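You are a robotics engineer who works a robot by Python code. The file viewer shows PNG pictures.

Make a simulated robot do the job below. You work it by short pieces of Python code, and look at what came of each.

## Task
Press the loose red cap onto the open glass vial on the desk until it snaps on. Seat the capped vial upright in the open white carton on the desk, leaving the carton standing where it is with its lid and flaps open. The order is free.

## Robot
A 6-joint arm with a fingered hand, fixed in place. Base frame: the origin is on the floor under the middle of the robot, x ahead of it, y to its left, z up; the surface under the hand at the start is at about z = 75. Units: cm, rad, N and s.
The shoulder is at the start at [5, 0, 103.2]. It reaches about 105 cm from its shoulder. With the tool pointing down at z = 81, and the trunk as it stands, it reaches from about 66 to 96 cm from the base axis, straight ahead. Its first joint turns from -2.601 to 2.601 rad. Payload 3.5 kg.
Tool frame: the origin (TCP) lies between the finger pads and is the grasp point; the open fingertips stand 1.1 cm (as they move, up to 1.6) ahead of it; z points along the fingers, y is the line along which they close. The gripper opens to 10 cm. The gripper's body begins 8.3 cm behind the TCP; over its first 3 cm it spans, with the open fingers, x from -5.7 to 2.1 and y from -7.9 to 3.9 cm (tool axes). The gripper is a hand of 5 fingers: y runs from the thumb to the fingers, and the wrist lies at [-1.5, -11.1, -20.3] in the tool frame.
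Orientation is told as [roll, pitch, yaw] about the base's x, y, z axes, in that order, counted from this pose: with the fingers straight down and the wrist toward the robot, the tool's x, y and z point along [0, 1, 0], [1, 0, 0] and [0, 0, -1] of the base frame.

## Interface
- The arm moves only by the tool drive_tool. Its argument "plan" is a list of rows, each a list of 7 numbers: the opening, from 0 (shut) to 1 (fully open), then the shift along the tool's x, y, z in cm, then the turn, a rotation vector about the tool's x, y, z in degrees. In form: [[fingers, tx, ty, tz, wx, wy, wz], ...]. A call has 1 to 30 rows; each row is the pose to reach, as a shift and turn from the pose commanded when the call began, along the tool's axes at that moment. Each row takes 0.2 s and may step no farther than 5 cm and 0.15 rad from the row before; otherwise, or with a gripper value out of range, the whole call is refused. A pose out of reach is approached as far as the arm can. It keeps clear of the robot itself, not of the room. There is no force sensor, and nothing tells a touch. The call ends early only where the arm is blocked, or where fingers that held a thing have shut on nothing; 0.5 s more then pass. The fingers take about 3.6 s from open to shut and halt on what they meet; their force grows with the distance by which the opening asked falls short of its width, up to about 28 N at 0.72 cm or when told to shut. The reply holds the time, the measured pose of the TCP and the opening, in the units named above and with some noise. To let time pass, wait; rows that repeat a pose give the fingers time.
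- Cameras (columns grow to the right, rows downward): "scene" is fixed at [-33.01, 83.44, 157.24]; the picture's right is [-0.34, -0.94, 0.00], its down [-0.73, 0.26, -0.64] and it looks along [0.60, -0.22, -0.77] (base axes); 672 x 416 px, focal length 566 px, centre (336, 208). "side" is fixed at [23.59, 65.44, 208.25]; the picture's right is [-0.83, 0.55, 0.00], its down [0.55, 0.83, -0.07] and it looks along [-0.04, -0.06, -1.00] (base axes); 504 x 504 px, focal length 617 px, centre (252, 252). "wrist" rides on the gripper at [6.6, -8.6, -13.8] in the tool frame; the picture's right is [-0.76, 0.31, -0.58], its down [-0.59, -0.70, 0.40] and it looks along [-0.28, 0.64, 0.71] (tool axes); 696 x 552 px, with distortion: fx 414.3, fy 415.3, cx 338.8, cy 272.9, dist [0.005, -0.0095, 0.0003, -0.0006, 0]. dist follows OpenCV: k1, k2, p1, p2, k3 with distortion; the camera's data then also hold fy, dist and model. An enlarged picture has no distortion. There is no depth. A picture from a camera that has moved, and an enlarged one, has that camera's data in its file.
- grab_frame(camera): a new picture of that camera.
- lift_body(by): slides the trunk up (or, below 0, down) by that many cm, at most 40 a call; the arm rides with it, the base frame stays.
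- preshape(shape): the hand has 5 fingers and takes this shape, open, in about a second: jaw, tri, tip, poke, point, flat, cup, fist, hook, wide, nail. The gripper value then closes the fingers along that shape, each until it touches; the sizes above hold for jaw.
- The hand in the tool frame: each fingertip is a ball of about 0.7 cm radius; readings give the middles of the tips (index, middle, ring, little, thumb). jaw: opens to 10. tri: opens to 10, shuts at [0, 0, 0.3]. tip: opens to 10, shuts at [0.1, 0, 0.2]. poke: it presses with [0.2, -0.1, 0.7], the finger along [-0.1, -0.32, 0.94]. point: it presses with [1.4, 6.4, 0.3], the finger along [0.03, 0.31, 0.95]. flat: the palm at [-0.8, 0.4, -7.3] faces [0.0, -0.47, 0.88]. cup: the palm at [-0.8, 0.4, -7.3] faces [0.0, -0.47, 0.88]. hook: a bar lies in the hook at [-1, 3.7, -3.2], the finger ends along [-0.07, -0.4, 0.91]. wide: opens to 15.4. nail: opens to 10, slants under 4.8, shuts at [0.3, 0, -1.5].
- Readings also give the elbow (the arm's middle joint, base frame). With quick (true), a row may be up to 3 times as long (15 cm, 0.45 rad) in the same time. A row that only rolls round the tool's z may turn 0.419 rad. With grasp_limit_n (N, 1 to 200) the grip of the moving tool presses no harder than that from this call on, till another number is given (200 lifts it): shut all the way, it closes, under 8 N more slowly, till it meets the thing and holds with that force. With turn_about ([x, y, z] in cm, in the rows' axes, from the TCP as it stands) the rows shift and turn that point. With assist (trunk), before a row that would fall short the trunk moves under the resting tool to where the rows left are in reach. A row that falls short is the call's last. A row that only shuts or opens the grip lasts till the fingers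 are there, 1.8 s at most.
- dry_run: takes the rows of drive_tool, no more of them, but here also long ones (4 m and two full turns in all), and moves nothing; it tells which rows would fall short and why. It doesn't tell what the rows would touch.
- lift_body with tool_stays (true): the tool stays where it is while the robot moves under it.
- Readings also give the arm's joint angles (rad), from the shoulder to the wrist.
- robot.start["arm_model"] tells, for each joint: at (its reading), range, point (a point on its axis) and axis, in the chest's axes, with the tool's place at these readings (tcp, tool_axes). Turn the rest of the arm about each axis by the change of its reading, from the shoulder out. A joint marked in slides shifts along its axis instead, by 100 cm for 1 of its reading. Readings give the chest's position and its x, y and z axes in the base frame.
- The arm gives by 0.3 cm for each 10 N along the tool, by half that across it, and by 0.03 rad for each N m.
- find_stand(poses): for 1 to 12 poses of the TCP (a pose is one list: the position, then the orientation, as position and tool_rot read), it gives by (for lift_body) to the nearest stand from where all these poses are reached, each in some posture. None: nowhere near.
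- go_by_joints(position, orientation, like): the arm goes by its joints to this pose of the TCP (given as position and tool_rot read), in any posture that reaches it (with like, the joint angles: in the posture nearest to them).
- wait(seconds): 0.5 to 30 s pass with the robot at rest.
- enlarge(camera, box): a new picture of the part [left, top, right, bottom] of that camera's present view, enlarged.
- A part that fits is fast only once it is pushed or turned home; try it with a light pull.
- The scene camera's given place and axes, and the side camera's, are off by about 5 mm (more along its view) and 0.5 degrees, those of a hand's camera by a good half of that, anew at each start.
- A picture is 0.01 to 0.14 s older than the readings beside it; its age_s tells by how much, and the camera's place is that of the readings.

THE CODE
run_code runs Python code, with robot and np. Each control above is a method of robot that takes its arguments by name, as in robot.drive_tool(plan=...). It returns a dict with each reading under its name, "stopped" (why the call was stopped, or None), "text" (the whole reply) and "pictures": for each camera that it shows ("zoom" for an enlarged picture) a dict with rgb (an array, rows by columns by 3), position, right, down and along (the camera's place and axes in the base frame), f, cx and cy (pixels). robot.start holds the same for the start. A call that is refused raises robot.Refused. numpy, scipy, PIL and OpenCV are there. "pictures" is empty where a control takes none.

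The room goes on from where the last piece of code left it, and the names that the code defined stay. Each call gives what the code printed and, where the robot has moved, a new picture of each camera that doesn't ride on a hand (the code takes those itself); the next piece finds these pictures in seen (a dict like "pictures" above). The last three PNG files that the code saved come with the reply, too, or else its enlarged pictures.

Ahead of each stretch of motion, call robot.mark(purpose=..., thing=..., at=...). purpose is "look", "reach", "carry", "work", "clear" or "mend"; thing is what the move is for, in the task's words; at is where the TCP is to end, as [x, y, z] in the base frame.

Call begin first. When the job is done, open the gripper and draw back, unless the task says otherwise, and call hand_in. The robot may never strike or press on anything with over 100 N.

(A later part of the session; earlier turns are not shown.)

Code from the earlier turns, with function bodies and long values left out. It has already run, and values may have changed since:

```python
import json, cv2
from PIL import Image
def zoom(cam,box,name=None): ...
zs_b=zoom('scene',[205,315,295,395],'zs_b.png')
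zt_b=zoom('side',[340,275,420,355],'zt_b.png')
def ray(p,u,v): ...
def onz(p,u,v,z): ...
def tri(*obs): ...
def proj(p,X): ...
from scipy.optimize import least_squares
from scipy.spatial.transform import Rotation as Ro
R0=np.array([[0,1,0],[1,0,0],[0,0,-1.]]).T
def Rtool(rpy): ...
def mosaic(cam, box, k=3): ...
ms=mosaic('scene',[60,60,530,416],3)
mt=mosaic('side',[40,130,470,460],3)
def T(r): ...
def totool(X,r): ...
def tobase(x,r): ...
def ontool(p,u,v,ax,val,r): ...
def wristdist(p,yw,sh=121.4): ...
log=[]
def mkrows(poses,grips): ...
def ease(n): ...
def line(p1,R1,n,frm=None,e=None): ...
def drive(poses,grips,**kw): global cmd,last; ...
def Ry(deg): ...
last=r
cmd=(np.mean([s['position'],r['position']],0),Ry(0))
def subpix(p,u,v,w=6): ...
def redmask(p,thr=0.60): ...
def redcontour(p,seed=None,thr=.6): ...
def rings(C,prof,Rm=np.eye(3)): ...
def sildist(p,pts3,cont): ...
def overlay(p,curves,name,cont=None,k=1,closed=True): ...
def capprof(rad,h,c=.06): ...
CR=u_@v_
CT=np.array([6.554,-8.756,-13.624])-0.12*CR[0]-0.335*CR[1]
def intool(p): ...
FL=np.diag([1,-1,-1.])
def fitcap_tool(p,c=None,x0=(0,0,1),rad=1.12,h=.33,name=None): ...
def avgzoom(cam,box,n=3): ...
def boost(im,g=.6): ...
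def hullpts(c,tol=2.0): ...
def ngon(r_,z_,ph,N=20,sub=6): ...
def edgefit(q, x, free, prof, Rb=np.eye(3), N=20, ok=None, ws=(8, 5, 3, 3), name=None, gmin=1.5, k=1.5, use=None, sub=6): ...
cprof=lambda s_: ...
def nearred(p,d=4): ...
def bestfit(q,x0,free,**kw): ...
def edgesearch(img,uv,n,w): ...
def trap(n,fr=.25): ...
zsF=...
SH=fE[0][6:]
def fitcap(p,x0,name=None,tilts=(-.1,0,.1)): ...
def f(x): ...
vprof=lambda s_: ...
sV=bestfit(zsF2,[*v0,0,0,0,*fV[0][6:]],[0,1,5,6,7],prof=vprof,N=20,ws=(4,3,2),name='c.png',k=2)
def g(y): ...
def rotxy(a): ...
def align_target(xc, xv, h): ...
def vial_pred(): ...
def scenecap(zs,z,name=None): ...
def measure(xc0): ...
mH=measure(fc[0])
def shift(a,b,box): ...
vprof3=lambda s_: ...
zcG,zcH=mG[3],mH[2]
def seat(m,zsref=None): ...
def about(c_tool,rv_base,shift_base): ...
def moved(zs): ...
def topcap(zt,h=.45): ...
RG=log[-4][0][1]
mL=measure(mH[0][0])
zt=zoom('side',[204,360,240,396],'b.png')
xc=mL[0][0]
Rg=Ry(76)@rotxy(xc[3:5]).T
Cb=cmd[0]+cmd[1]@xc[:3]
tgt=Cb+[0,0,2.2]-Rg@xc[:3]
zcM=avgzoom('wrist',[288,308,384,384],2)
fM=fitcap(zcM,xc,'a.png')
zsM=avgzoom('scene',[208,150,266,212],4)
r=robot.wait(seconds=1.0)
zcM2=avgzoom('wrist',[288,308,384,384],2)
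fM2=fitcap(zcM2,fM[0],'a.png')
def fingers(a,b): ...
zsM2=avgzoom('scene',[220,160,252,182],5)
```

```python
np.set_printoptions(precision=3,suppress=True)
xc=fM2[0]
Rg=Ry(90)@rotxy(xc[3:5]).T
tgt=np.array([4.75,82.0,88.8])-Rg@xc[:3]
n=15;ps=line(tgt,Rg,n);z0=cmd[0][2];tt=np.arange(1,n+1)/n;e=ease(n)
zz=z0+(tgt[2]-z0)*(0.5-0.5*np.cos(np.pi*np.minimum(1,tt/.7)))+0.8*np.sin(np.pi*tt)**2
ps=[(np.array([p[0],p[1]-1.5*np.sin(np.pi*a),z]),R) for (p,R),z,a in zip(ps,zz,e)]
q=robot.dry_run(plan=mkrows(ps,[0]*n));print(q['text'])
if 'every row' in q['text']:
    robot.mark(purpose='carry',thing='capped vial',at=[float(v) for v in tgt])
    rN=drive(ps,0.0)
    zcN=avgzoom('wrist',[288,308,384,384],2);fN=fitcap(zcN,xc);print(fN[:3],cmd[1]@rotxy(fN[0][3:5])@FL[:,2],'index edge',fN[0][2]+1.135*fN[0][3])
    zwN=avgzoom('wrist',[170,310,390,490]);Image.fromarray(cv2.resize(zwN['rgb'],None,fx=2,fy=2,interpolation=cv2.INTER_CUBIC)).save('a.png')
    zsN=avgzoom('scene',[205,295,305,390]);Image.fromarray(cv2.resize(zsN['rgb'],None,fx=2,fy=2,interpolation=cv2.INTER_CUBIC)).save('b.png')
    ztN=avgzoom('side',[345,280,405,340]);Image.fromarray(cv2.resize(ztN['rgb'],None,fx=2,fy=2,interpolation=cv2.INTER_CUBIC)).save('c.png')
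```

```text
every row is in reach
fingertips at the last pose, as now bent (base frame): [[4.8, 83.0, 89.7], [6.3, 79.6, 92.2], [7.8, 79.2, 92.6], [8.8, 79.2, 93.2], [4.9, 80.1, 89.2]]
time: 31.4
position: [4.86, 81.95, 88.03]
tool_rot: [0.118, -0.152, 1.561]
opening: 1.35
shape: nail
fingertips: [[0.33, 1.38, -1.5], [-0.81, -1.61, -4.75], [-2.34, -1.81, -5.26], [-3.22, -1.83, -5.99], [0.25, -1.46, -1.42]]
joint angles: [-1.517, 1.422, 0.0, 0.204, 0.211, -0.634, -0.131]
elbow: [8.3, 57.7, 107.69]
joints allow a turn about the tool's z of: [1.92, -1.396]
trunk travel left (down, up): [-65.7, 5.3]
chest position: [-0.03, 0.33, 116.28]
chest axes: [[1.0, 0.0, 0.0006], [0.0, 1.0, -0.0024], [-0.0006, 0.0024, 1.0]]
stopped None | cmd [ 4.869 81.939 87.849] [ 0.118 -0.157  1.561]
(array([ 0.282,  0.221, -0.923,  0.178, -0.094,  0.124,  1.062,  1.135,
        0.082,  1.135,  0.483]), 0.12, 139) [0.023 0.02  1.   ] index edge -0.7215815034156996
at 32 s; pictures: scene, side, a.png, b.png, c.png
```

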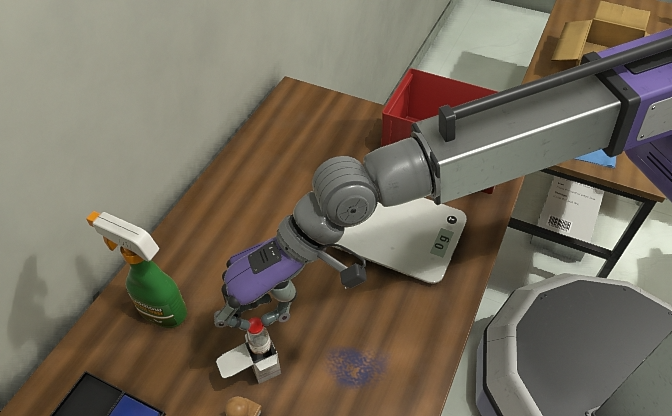

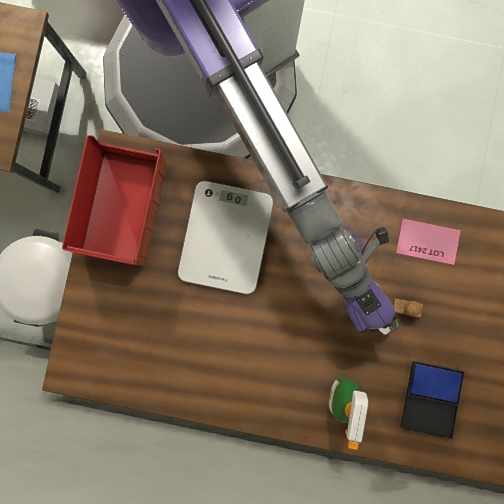

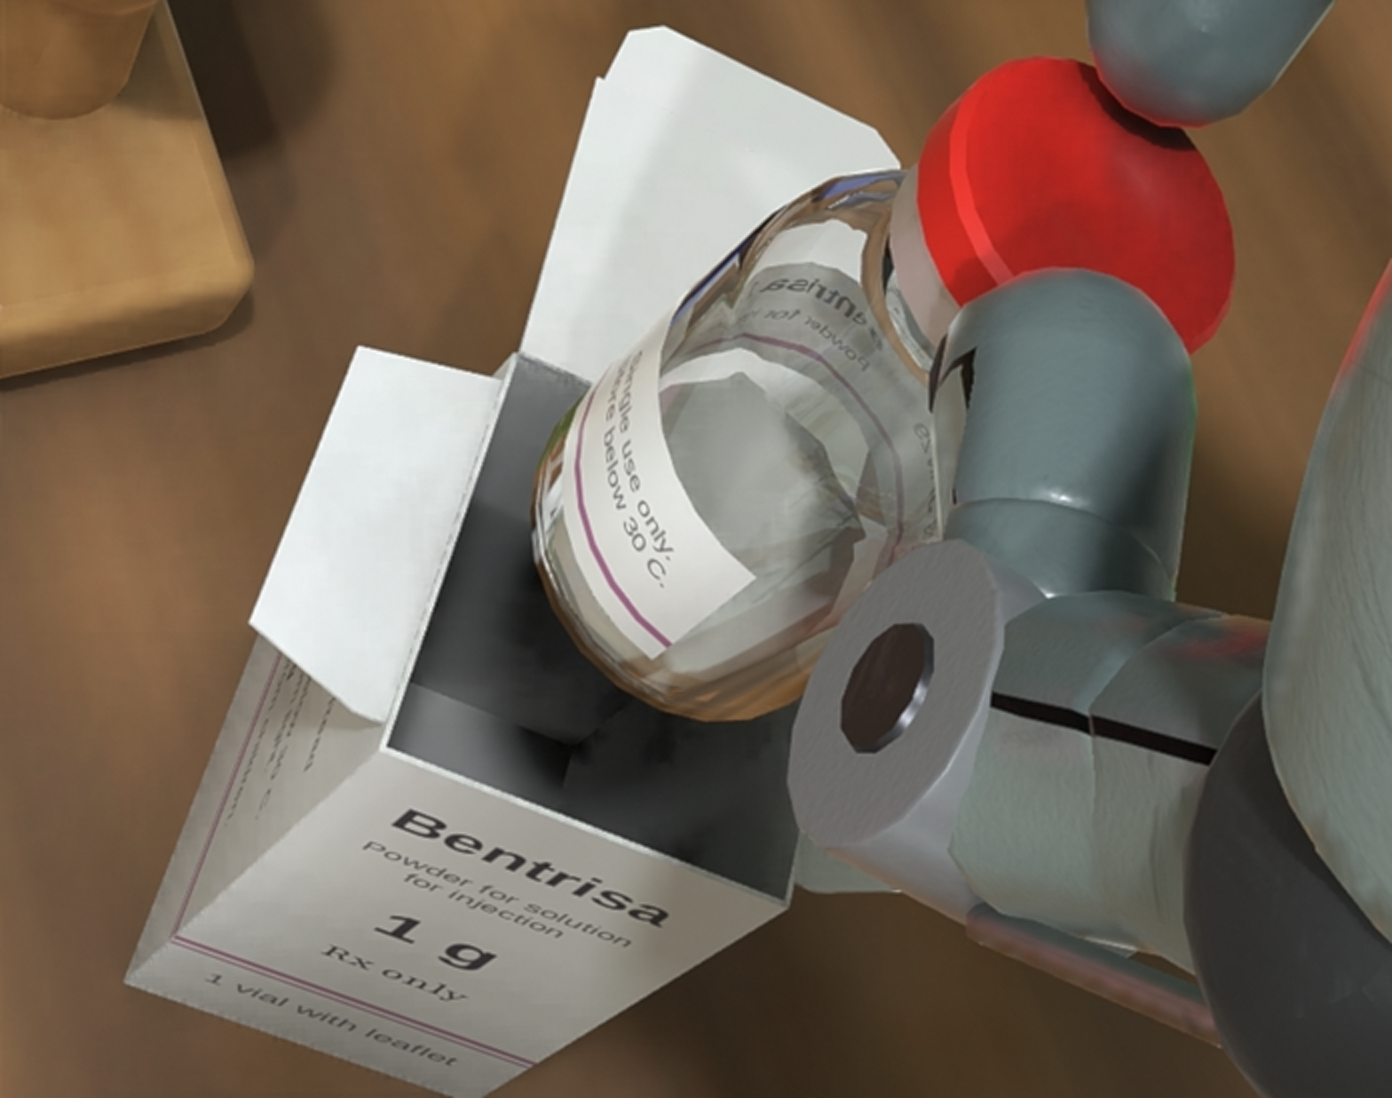

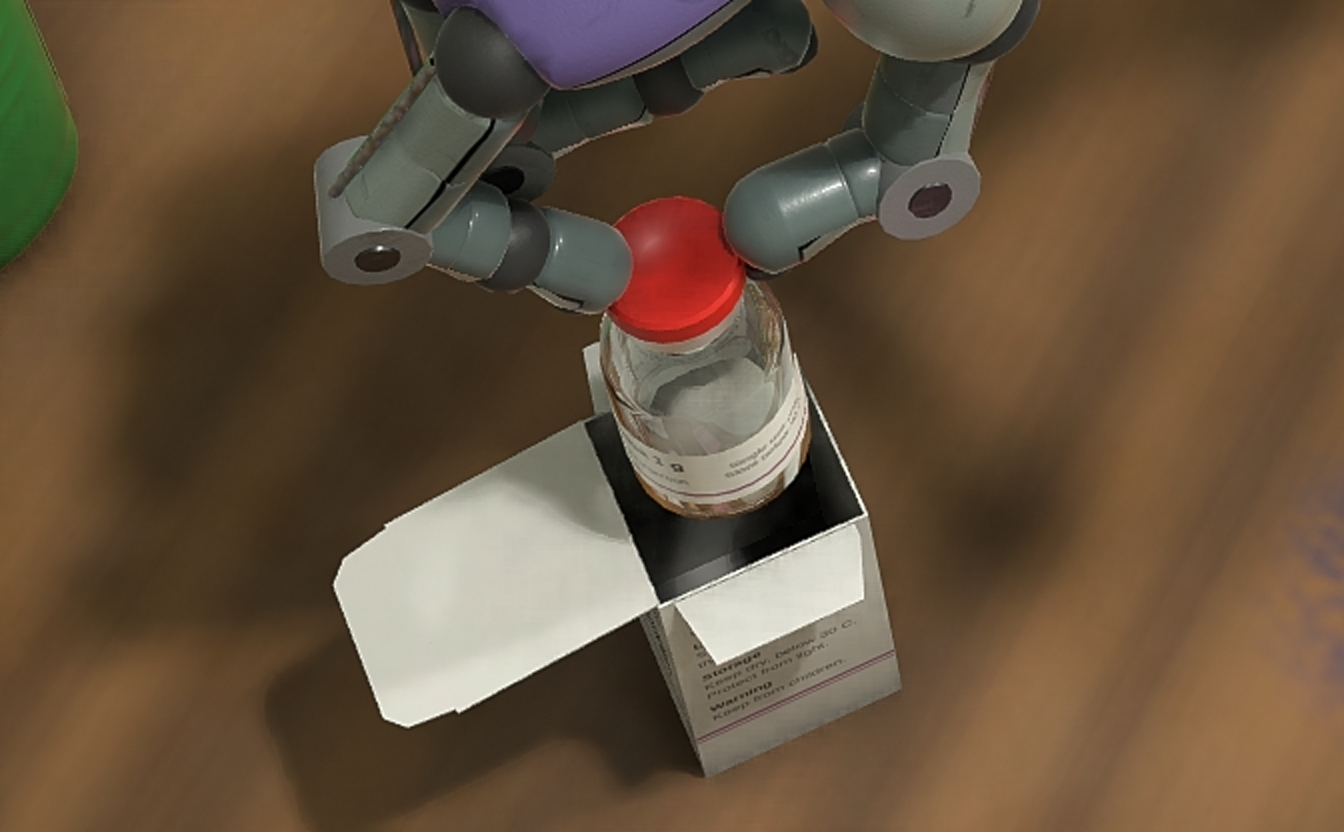

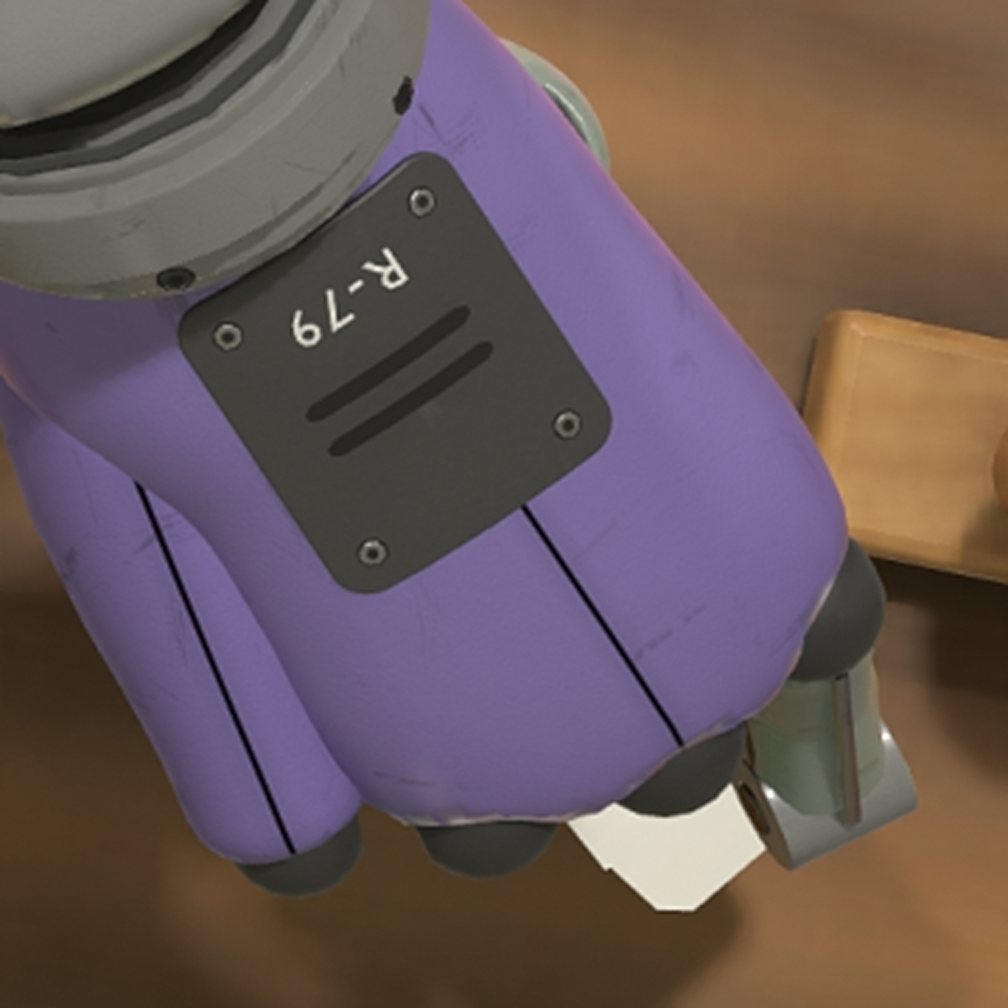

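```python
def boxpts(c,yaw,a,b,h):
    Rz=Ro.from_euler('z',yaw).as_matrix();d={}
    for k,(i,j) in dict(A=(1,-1),B=(-1,-1),C=(-1,1),D=(1,1)).items():
        d[k]=c+Rz@[i*a/2,j*b/2,0];d[k.lower()]=d[k]-[0,0,h]
    return d
def scenecap2(zs,c0):
    c=hullpts(redcontour(zs,thr=.62),2);z=c0[2]
    o=least_squares(lambda x:sildist(zs,np.vstack(rings([x[0],x[1],z],[(a*.995,b) for a,b in cprof(SH)])),c)+.3,c0[:2],loss='soft_l1')
    return bestfit(zs,[o.x[0],o.x[1],z,0,0,0,*SH],[0,1,3,4,5],prof=cprof,N=24,ws=(3,2,2),ok=nearred(zs,3),gmin=.8)
scN=scenecap2(zsN,np.array([4.7,81.2,88.9]));print(scN[0][:5],scN[1:3]);uvcap=proj(zsN,scN[0][:3])
def inbase(p,P,R):
    q=dict(p);q.update(position=P+R@CT,right=R@CR[0],down=R@CR[1],along=R@CR[2]);return q
RN=T(rN)[1]
W_=dict(B=(381,750),A=(790,908),C=(515,352),b=(124,981));S_=dict(B=(866,516),C=(660,608),D=(584,421),b=(901,688),c=(705,777))
def f(x):
    d=boxpts(np.array([x[0],x[1],81.53]),*x[2:6]);R=Ro.from_rotvec(x[9:12]).as_matrix()@RN;q=inbase(zwN,x[6:9],R);res=[]
    for k,uv in W_.items(): res+=list((proj(q,d[k])-np.array(uv)/2)/.7)
    for k,uv in S_.items(): res+=list((proj(zsN,d[k])-np.array(uv)/2)/.6)
    res+=list(proj(zs_b,d['A'])-[430,94])
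    res+=list((proj(zsN,x[6:9]+R@fN[0][:3])-uvcap)/.3)+list(x[9:12]/.004)
    return res
o=least_squares(f,[4.7,81.2,.11,3.55,3.55,6.7,4.8,81.1,88,0,0,0]);BX=o.x;print(BX,np.round(o.fun,1),np.sqrt(np.diag(np.linalg.inv(o.jac.T@o.jac))))
PN=BX[6:9];RNf=Ro.from_rotvec(BX[9:12]).as_matrix()@RN;BC=np.array([BX[0],BX[1],81.53]);bp=boxpts(BC,*BX[2:6])
capN=PN+RNf@fN[0][:3];Rv=RNf@rotxy(fN[0][3:5])@FL
body=[(1.5,-2.4),(1.5,-5.7),(1.35,-5.88)]
print('cap-rim',capN-BC,'axis',Rv[:,2],'foot-rim',capN-5.88*Rv[:,2]-BC)
cur=rings(capN,body,Rv)+[np.array([bp[k] for k in 'ABCD']),np.array([bp[k] for k in 'abcd'])]
overlay(inbase(zwN,PN,RNf),cur,'a.png',k=2);overlay(zsN,cur,'b.png',k=2)
overlay(zsF,rings(sV[0][:3]+[0,0,.34],body),'c.png',k=2);
```

```text
[ 4.624 81.384 88.9   -0.034 -0.013] (0.3, 284)
[ 4.718 81.253  0.105  3.613  3.599  6.934  4.766 81.292 87.939 -0.01
  0.006  0.   ] [-2.  -0.  -0.7 -0.6 -0.4  0.1  1.1  0.8  0.9 -1.  -0.2 -1.5 -1.4 -0.8
 -1.7  0.9  0.1 -0.2 -0.7 -0.2  1.2  1.4 -2.5  1.5  0.1] [0.009 0.009 0.003 0.012 0.011 0.035 0.016 0.008 0.03  0.002 0.002 0.003]
cap-rim [-0.118  0.124  7.381] axis [0.029 0.035 0.999] foot-rim [-0.287 -0.082  1.507]
at 32 s; pictures: a.png, b.png, c.png
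```

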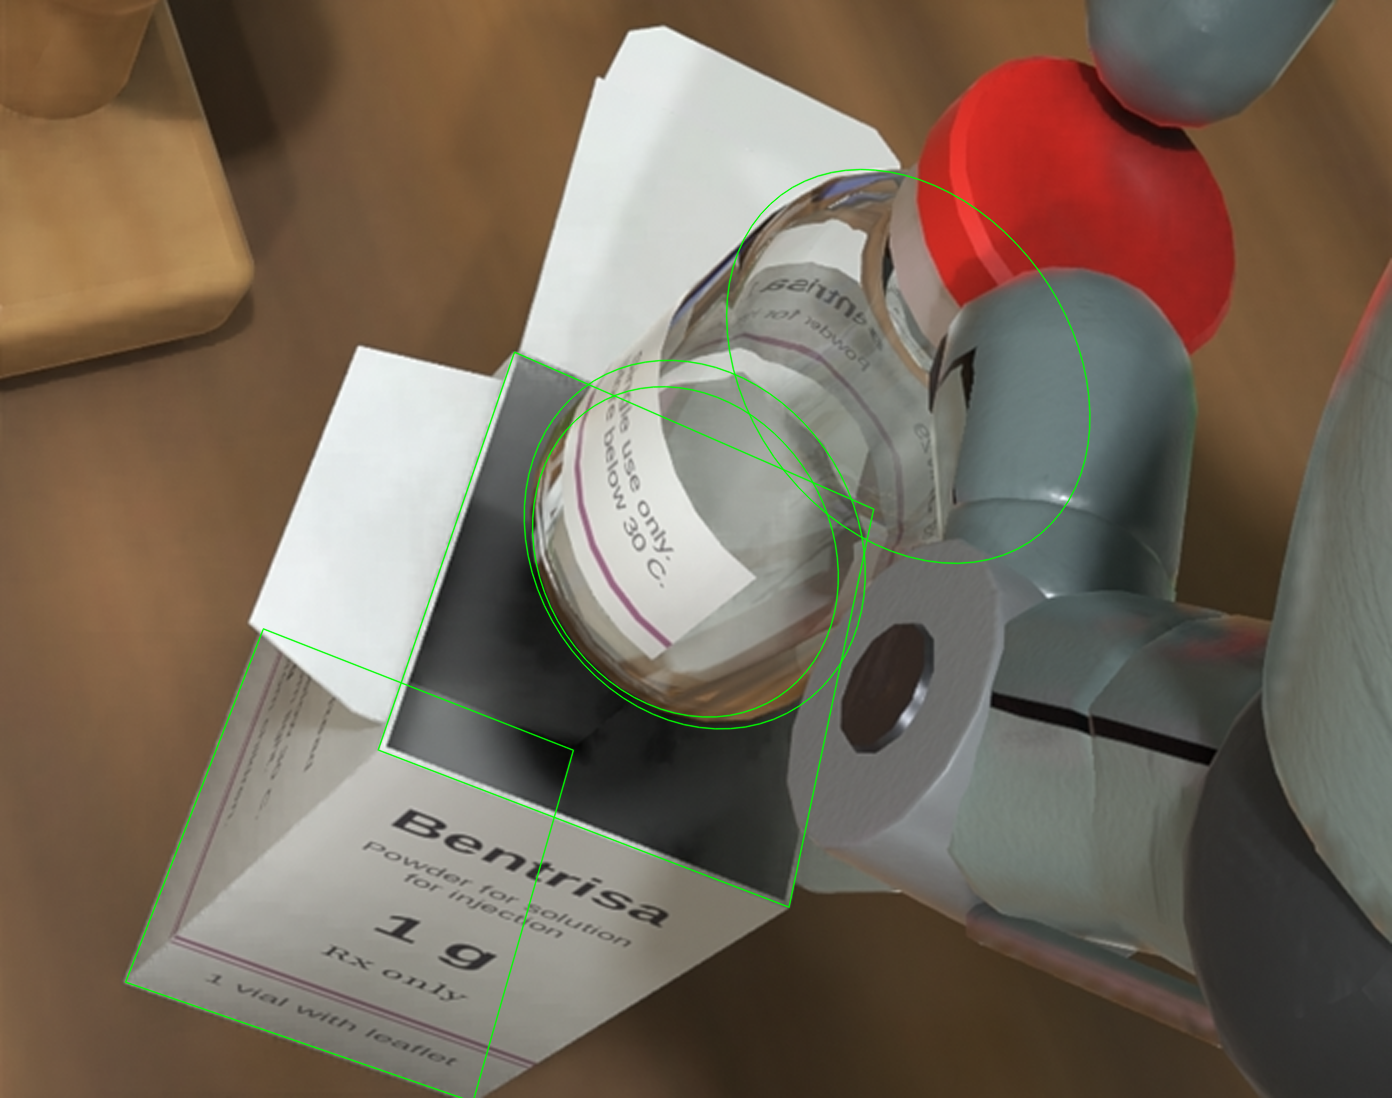

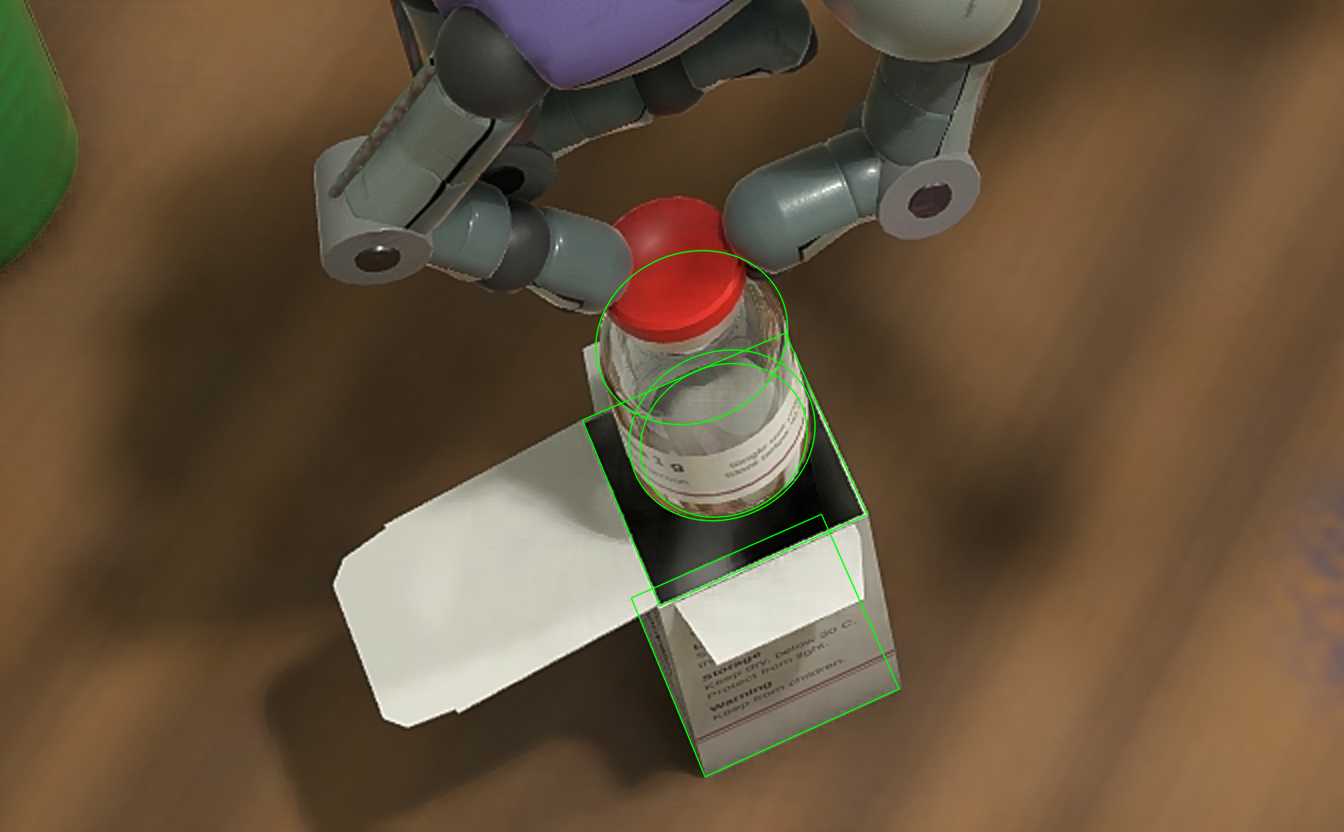

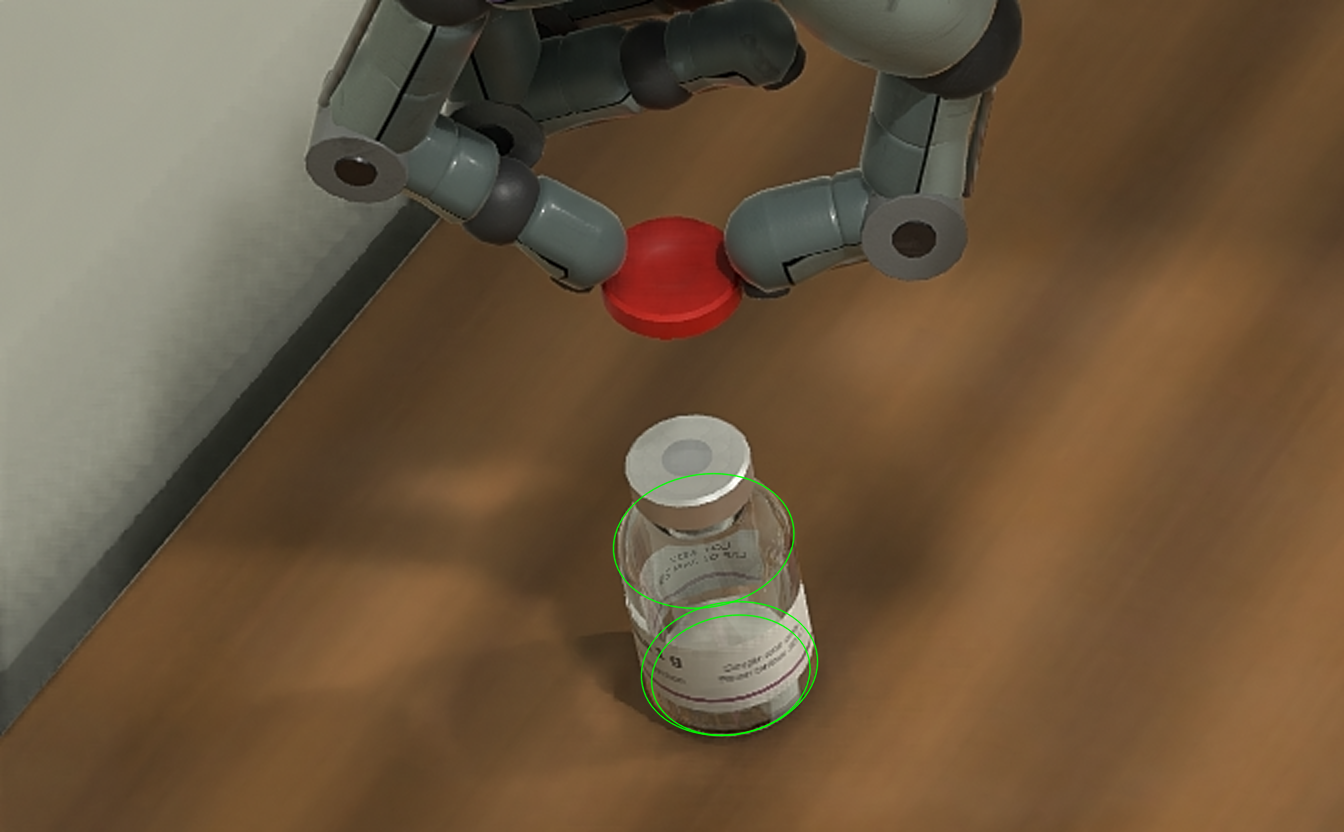

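```python
tgt,Rg=about(fN[0][:3],[0.025,-0.020,0],[0.11,-0.12,-1.25])
robot.mark(purpose='carry',thing='capped vial',at=[float(v) for v in tgt])
cmdN=cmd
rO=drive(line(tgt,Rg,4),0.0)
body=[(1.47,-2.5),(1.47,-5.68),(1.32,-5.86)]
def boxcheck(prev,guess):
    zc=avgzoom('wrist',[288,308,384,384],2);fc=fitcap(zc,prev);print(fc[0][:5],fc[1:3],'index edge',fc[0][2]+1.135*fc[0][3])
    zw=avgzoom('wrist',[180,300,400,480]);zs=avgzoom('scene',[205,295,305,390])
    sc=scenecap2(zs,guess);R=Ro.from_rotvec(BX[9:12]*.7).as_matrix()@T(last)[1]
    cap=sc[0][:3];P=cap-R@fc[0][:3];Rv=R@rotxy(fc[0][3:5])@FL
    print('cap-rim',cap-BC,'axis',Rv[:,2],'foot-rim',cap-5.86*Rv[:,2]-BC,'carton moved px',shift(zsN,zs,(165,255,250,368)),shift(zsN,zs,(340,320,460,395)))
    cur=rings(cap,body,Rv)+[np.array([bp[k] for k in 'ABCD'])]
    overlay(inbase(zw,P,R),cur,'a.png',k=2);overlay(zs,cur,'b.png',k=2)
    return fc,sc,zw,zs,P,R
mO=boxcheck(fN[0],capN+[.11,-.12,-1.25])
```

```text
time: 32.7
position: [5.09, 81.82, 86.79]
tool_rot: [0.098, -0.184, 1.564]
opening: 1.34
shape: nail
fingertips: [[0.33, 1.38, -1.5], [-0.81, -1.61, -4.75], [-2.34, -1.81, -5.26], [-3.22, -1.83, -5.99], [0.21, -1.46, -1.54]]
joint angles: [-1.518, 1.396, 0.0, 0.201, 0.208, -0.574, -0.147]
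elbow: [7.97, 57.16, 106.47]
joints allow a turn about the tool's z of: [1.92, -1.571]
trunk travel left (down, up): [-65.7, 5.3]
chest position: [-0.02, 0.33, 116.28]
chest axes: [[1.0, 0.0, 0.0005], [0.0, 1.0, -0.0024], [-0.0005, 0.0024, 1.0]]
stopped None | cmd [ 4.998 81.843 86.601] [ 0.098 -0.183  1.565]
[ 0.261  0.214 -0.911  0.165 -0.106] (0.1, 140) index edge -0.7234401388533318
cap-rim [ 0.056 -0.042  6.131] axis [-0.005 -0.012  1.   ] foot-rim [0.083 0.028 0.272] carton moved px (array([-0.045,  0.021]), 1.0) (array([-0.009, -0.014]), 1.0)
at 33 s; pictures: scene, side, a.png, b.png
```

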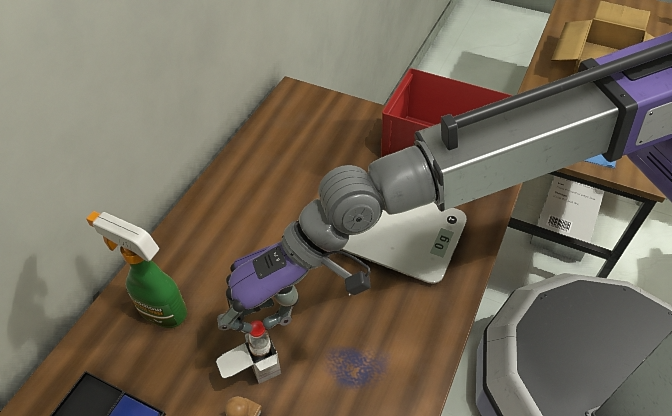

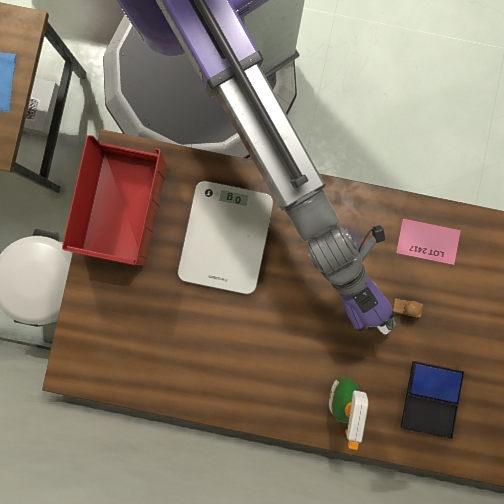

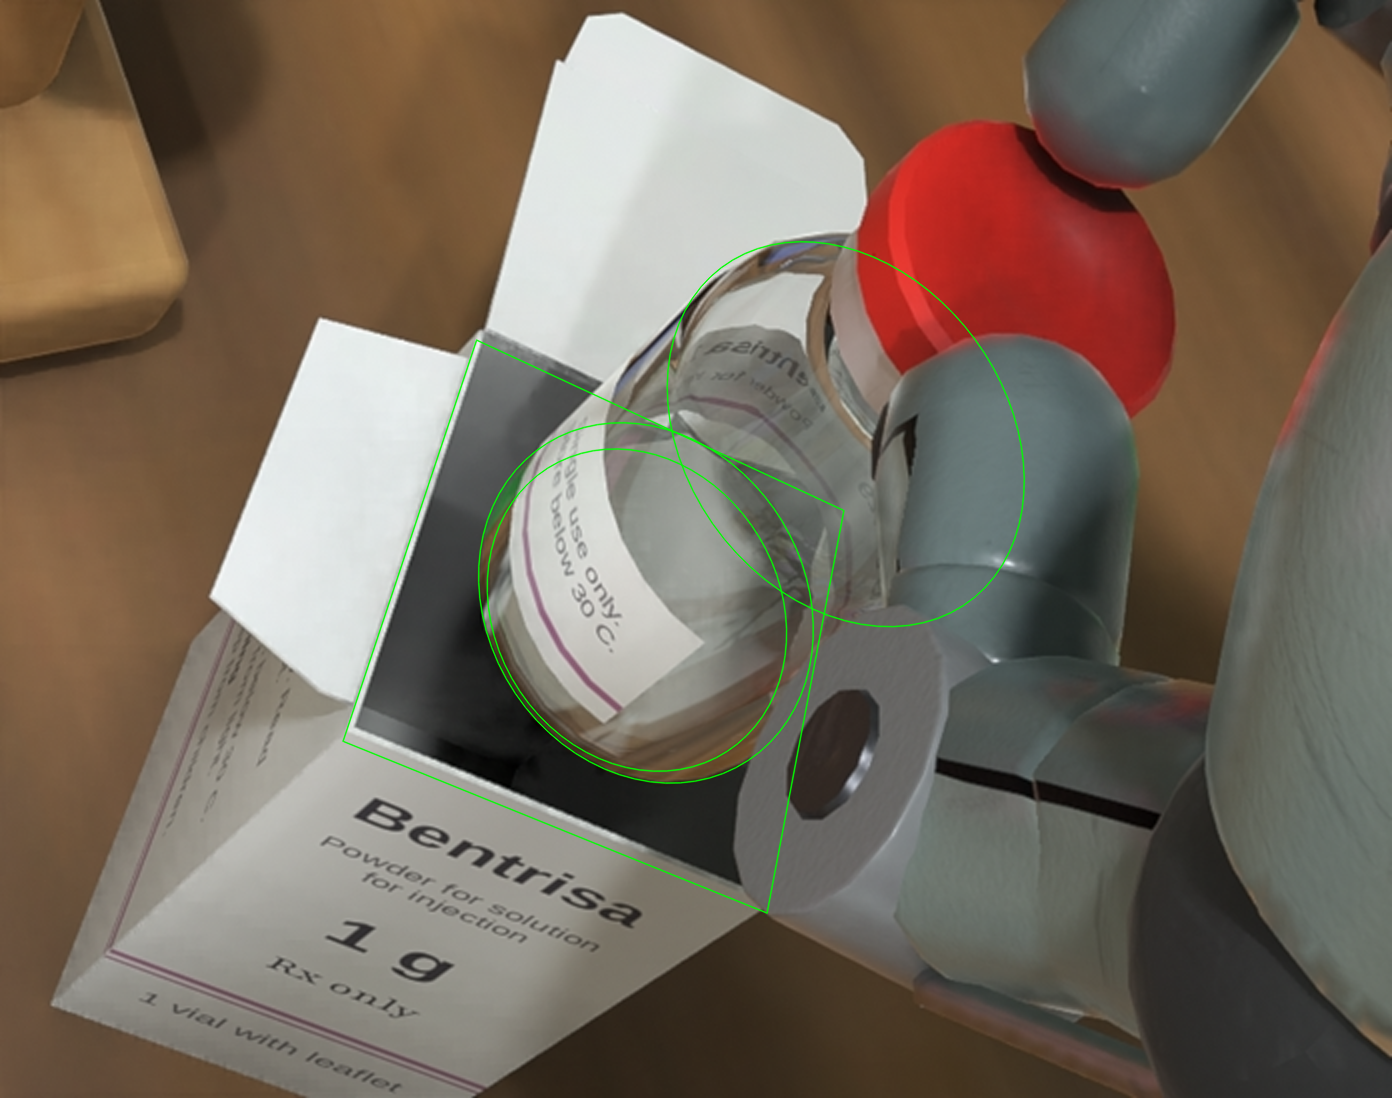

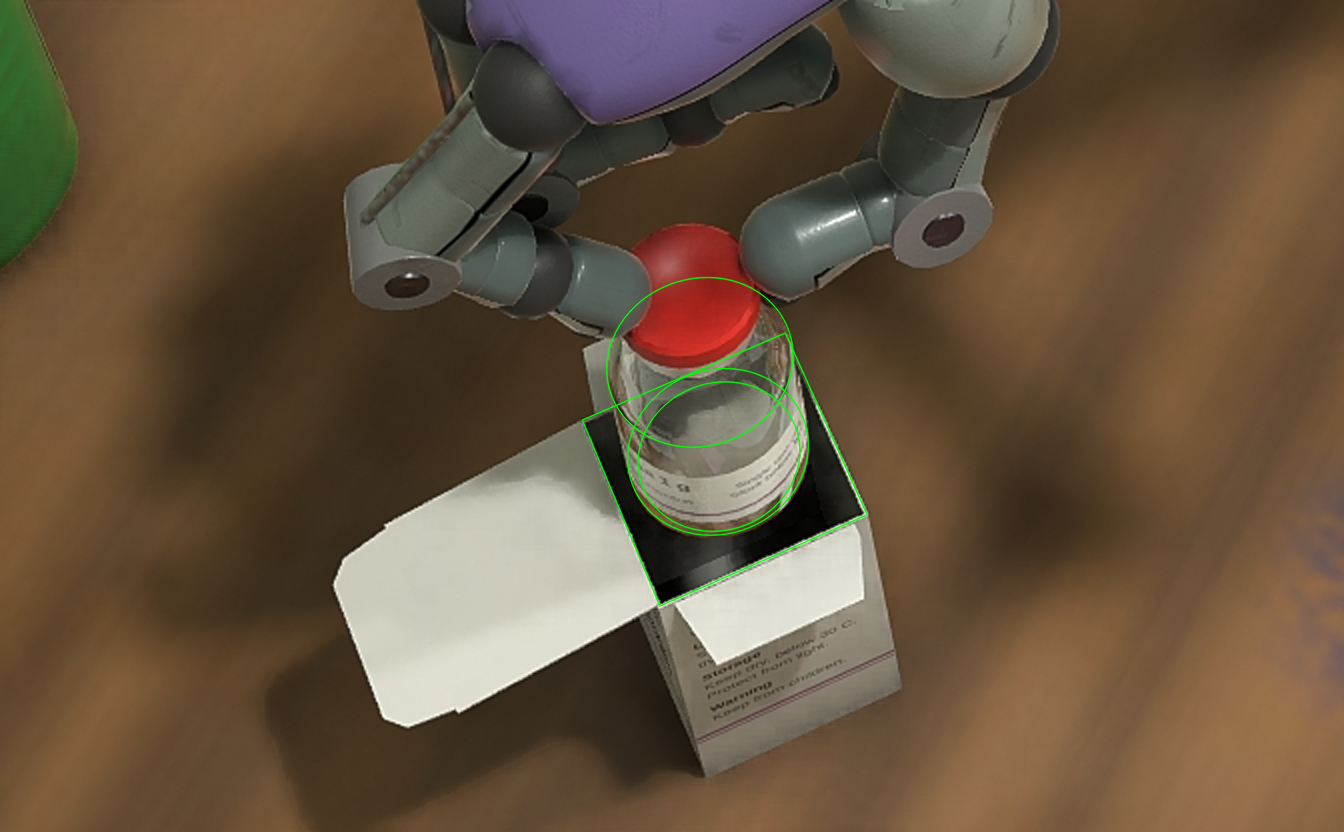

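```python
def joint(m,W_):
    fc,sc,zw,zs,P,R=m;uv=proj(zs,sc[0][:3])
    def f(x):
        Rr=Ro.from_rotvec(x[3:]).as_matrix()@R;q=inbase(zw,x[:3],Rr);res=[]
        for k,u in W_.items(): res+=list((proj(q,bp[k])-np.array(u)/2)/.7)
        return res+list((proj(zs,x[:3]+Rr@fc[0][:3])-uv)/.3)+list(x[3:]/.003)
    o=least_squares(f,[*P,0,0,0]);Rr=Ro.from_rotvec(o.x[3:]).as_matrix()@R;cap=o.x[:3]+Rr@fc[0][:3];ax=Rr@rotxy(fc[0][3:5])@FL[:,2]
    print('joint: cap-rim',cap-BC,'axis',ax,'foot-rim',cap-5.86*ax-BC,np.round(o.fun,1));return cap-BC,ax,o.x[:3],Rr
dO,axO,_,_=joint(mO,dict(B=(350,733),C=(483,329),b=(51,1004)))
mid=dO-3.5*axO
assert np.hypot(*mid[:2])<.3
P0,Rk=cmd;drop=dO[2]-0.85;e=ease(10)
ps=[(P0+np.r_[-mid[:2]*min(1,(i+1)/1.0),-drop*a],Rk) for i,a in enumerate(np.r_[0.003,e])]
robot.mark(purpose='carry',thing='capped vial',at=[float(v) for v in ps[-1][0]])
rP=drive(ps,0.0)
mP=boxcheck(mO[0][0],BC+[0,0,.85])
```

```text
joint: cap-rim [ 0.088 -0.051  6.035] axis [-0.003 -0.008  1.   ] foot-rim [ 0.104 -0.007  0.175] [-2.1 -1.1 -1.3  0.8  1.2  0.5  1.2  1.7 -1.5  0.6  0.1]
time: 35.1
position: [4.95, 81.91, 81.59]
tool_rot: [0.1, -0.186, 1.563]
opening: 1.34
shape: nail
fingertips: [[0.33, 1.38, -1.5], [-0.81, -1.61, -4.75], [-2.34, -1.81, -5.26], [-3.22, -1.83, -5.99], [0.21, -1.46, -1.54]]
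joint angles: [-1.52, 1.325, 0.0, 0.213, 0.232, -0.503, -0.175]
elbow: [7.99, 57.37, 102.12]
joints allow a turn about the tool's z of: [1.745, -1.396]
trunk travel left (down, up): [-65.7, 5.3]
chest position: [-0.02, 0.33, 116.28]
chest axes: [[1.0, 0.0, 0.0005], [0.0, 1.0, -0.0024], [-0.0005, 0.0024, 1.0]]
stopped None | cmd [ 4.901 81.868 81.416] [ 0.098 -0.183  1.565]
[ 0.265  0.208 -0.92   0.164 -0.104] (0.1, 144) index edge -0.7336090746590789
cap-rim [-0.023  0.049  0.85 ] axis [-0.001 -0.015  1.   ] foot-rim [-0.016  0.139 -5.009] carton moved px (array([-0.226,  0.871]), 0.89) (array([-0.009, -0.018]), 1.0)
at 35 s; pictures: scene, side, a.png, b.png
```

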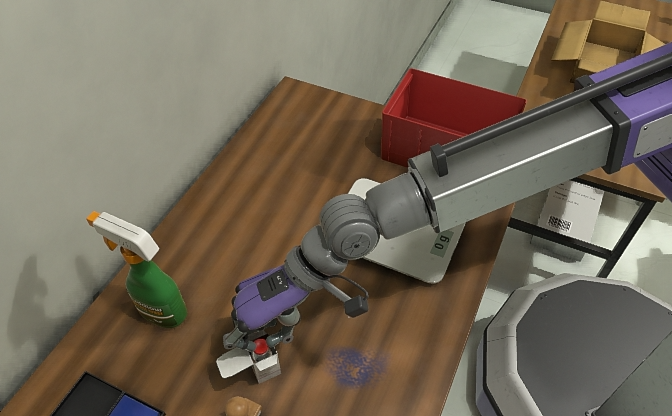

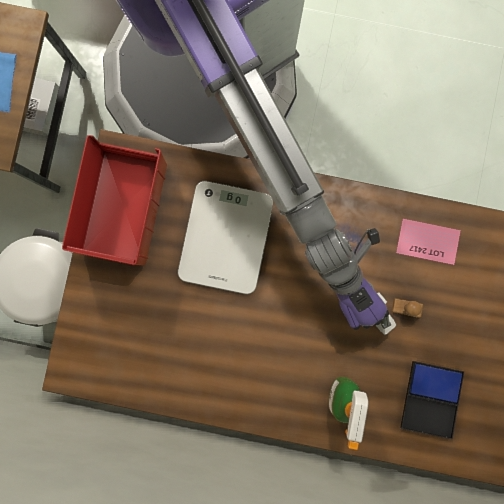

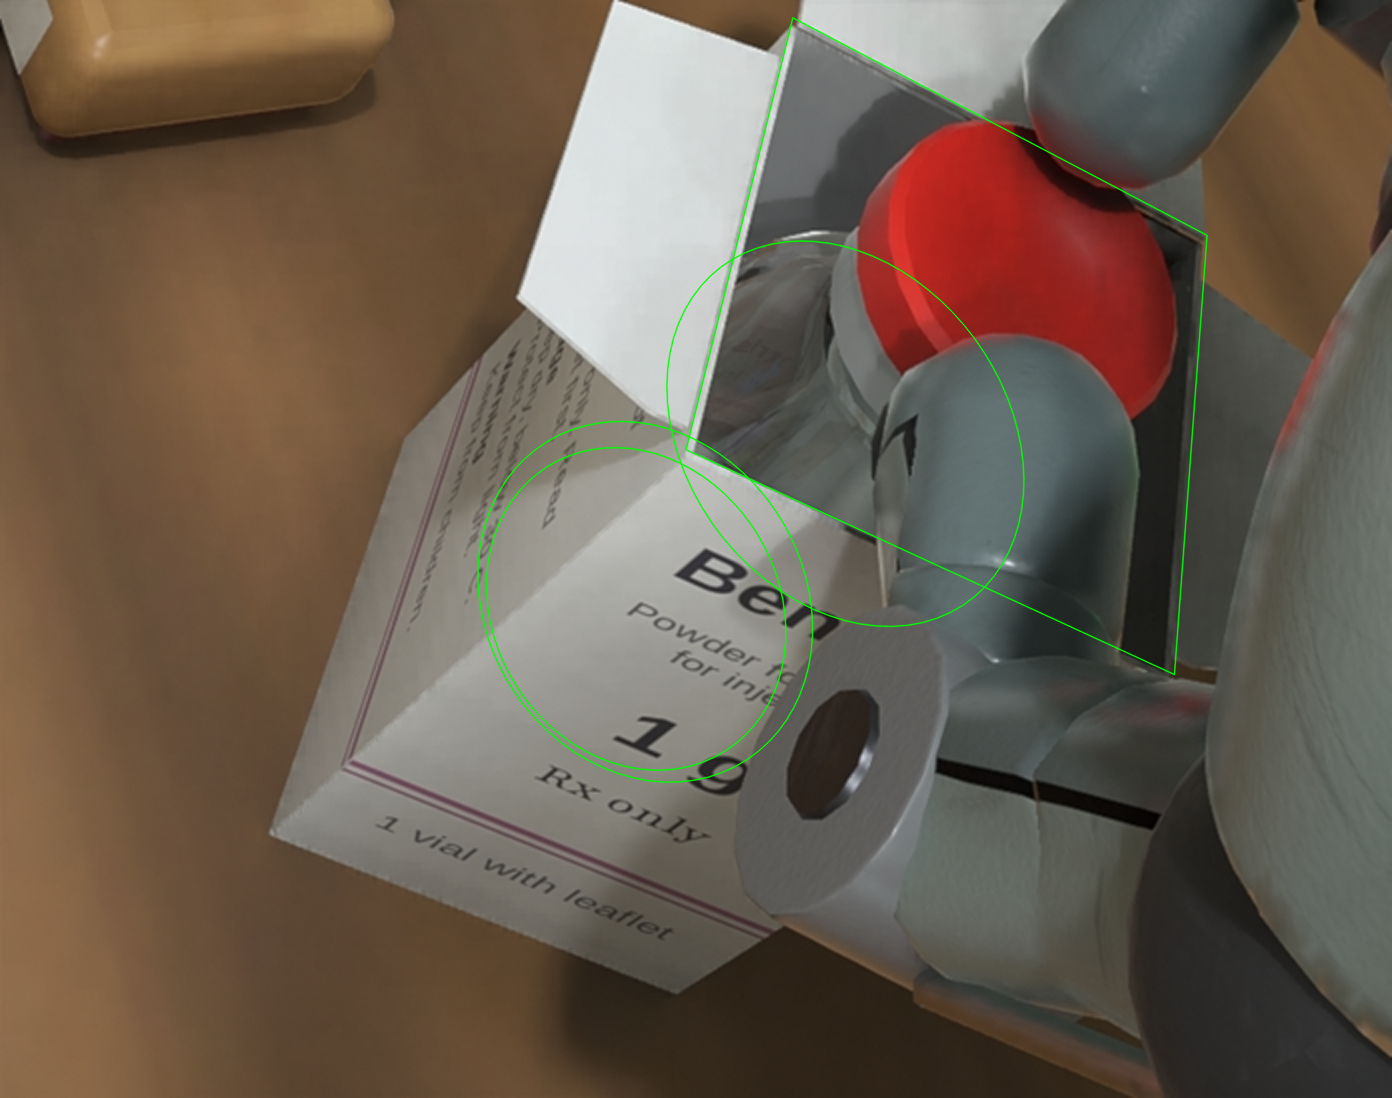

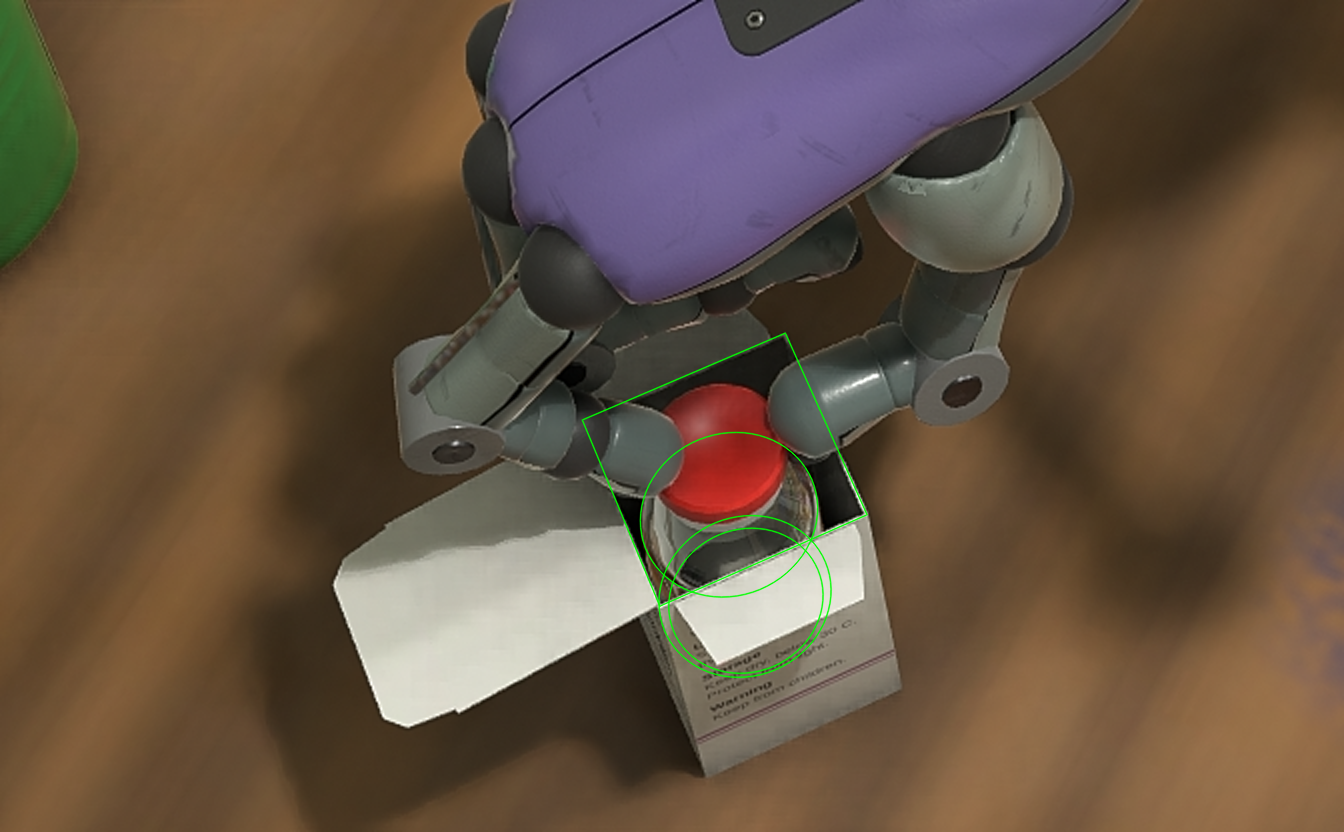

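```python
tgt=cmd[0]+[0,-0.03,-0.08]
robot.mark(purpose='clear',thing='capped vial',at=[float(v) for v in tgt])
rQ=drive(line(tgt,cmd[1],2,e=[.8,1]),[0.17,0.22])
zw=avgzoom('wrist',[180,280,400,460]);Image.fromarray(cv2.resize(zw['rgb'],None,fx=1.5,fy=1.5,interpolation=cv2.INTER_CUBIC)).save('a.png')
zs=avgzoom('scene',[205,295,305,390]);Image.fromarray(cv2.resize(zs['rgb'],None,fx=1.5,fy=1.5,interpolation=cv2.INTER_CUBIC)).save('b.png')
print(shift(zsN,zs,(340,320,460,395)))
```

```text
time: 36.5
position: [4.94, 82.04, 81.54]
tool_rot: [0.096, -0.184, 1.565]
opening: 2.17
shape: nail
fingertips: [[0.23, 1.93, -1.42], [-0.94, -1.3, -3.44], [-2.27, -1.58, -4.21], [-3.33, -1.59, -5.0], [0.36, -1.91, -1.52]]
joint angles: [-1.522, 1.321, 0.0, 0.211, 0.232, -0.501, -0.173]
elbow: [7.82, 57.38, 102.02]
joints allow a turn about the tool's z of: [1.745, -1.396]
trunk travel left (down, up): [-65.7, 5.3]
chest position: [-0.02, 0.33, 116.28]
chest axes: [[1.0, 0.0, 0.0005], [0.0, 1.0, -0.0024], [-0.0005, 0.0024, 1.0]]
stopped None | cmd [ 4.901 81.838 81.336] [ 0.098 -0.183  1.565]
(array([-1.948,  0.948]), 1.0)
at 36 s; pictures: scene, side, a.png, b.png
```

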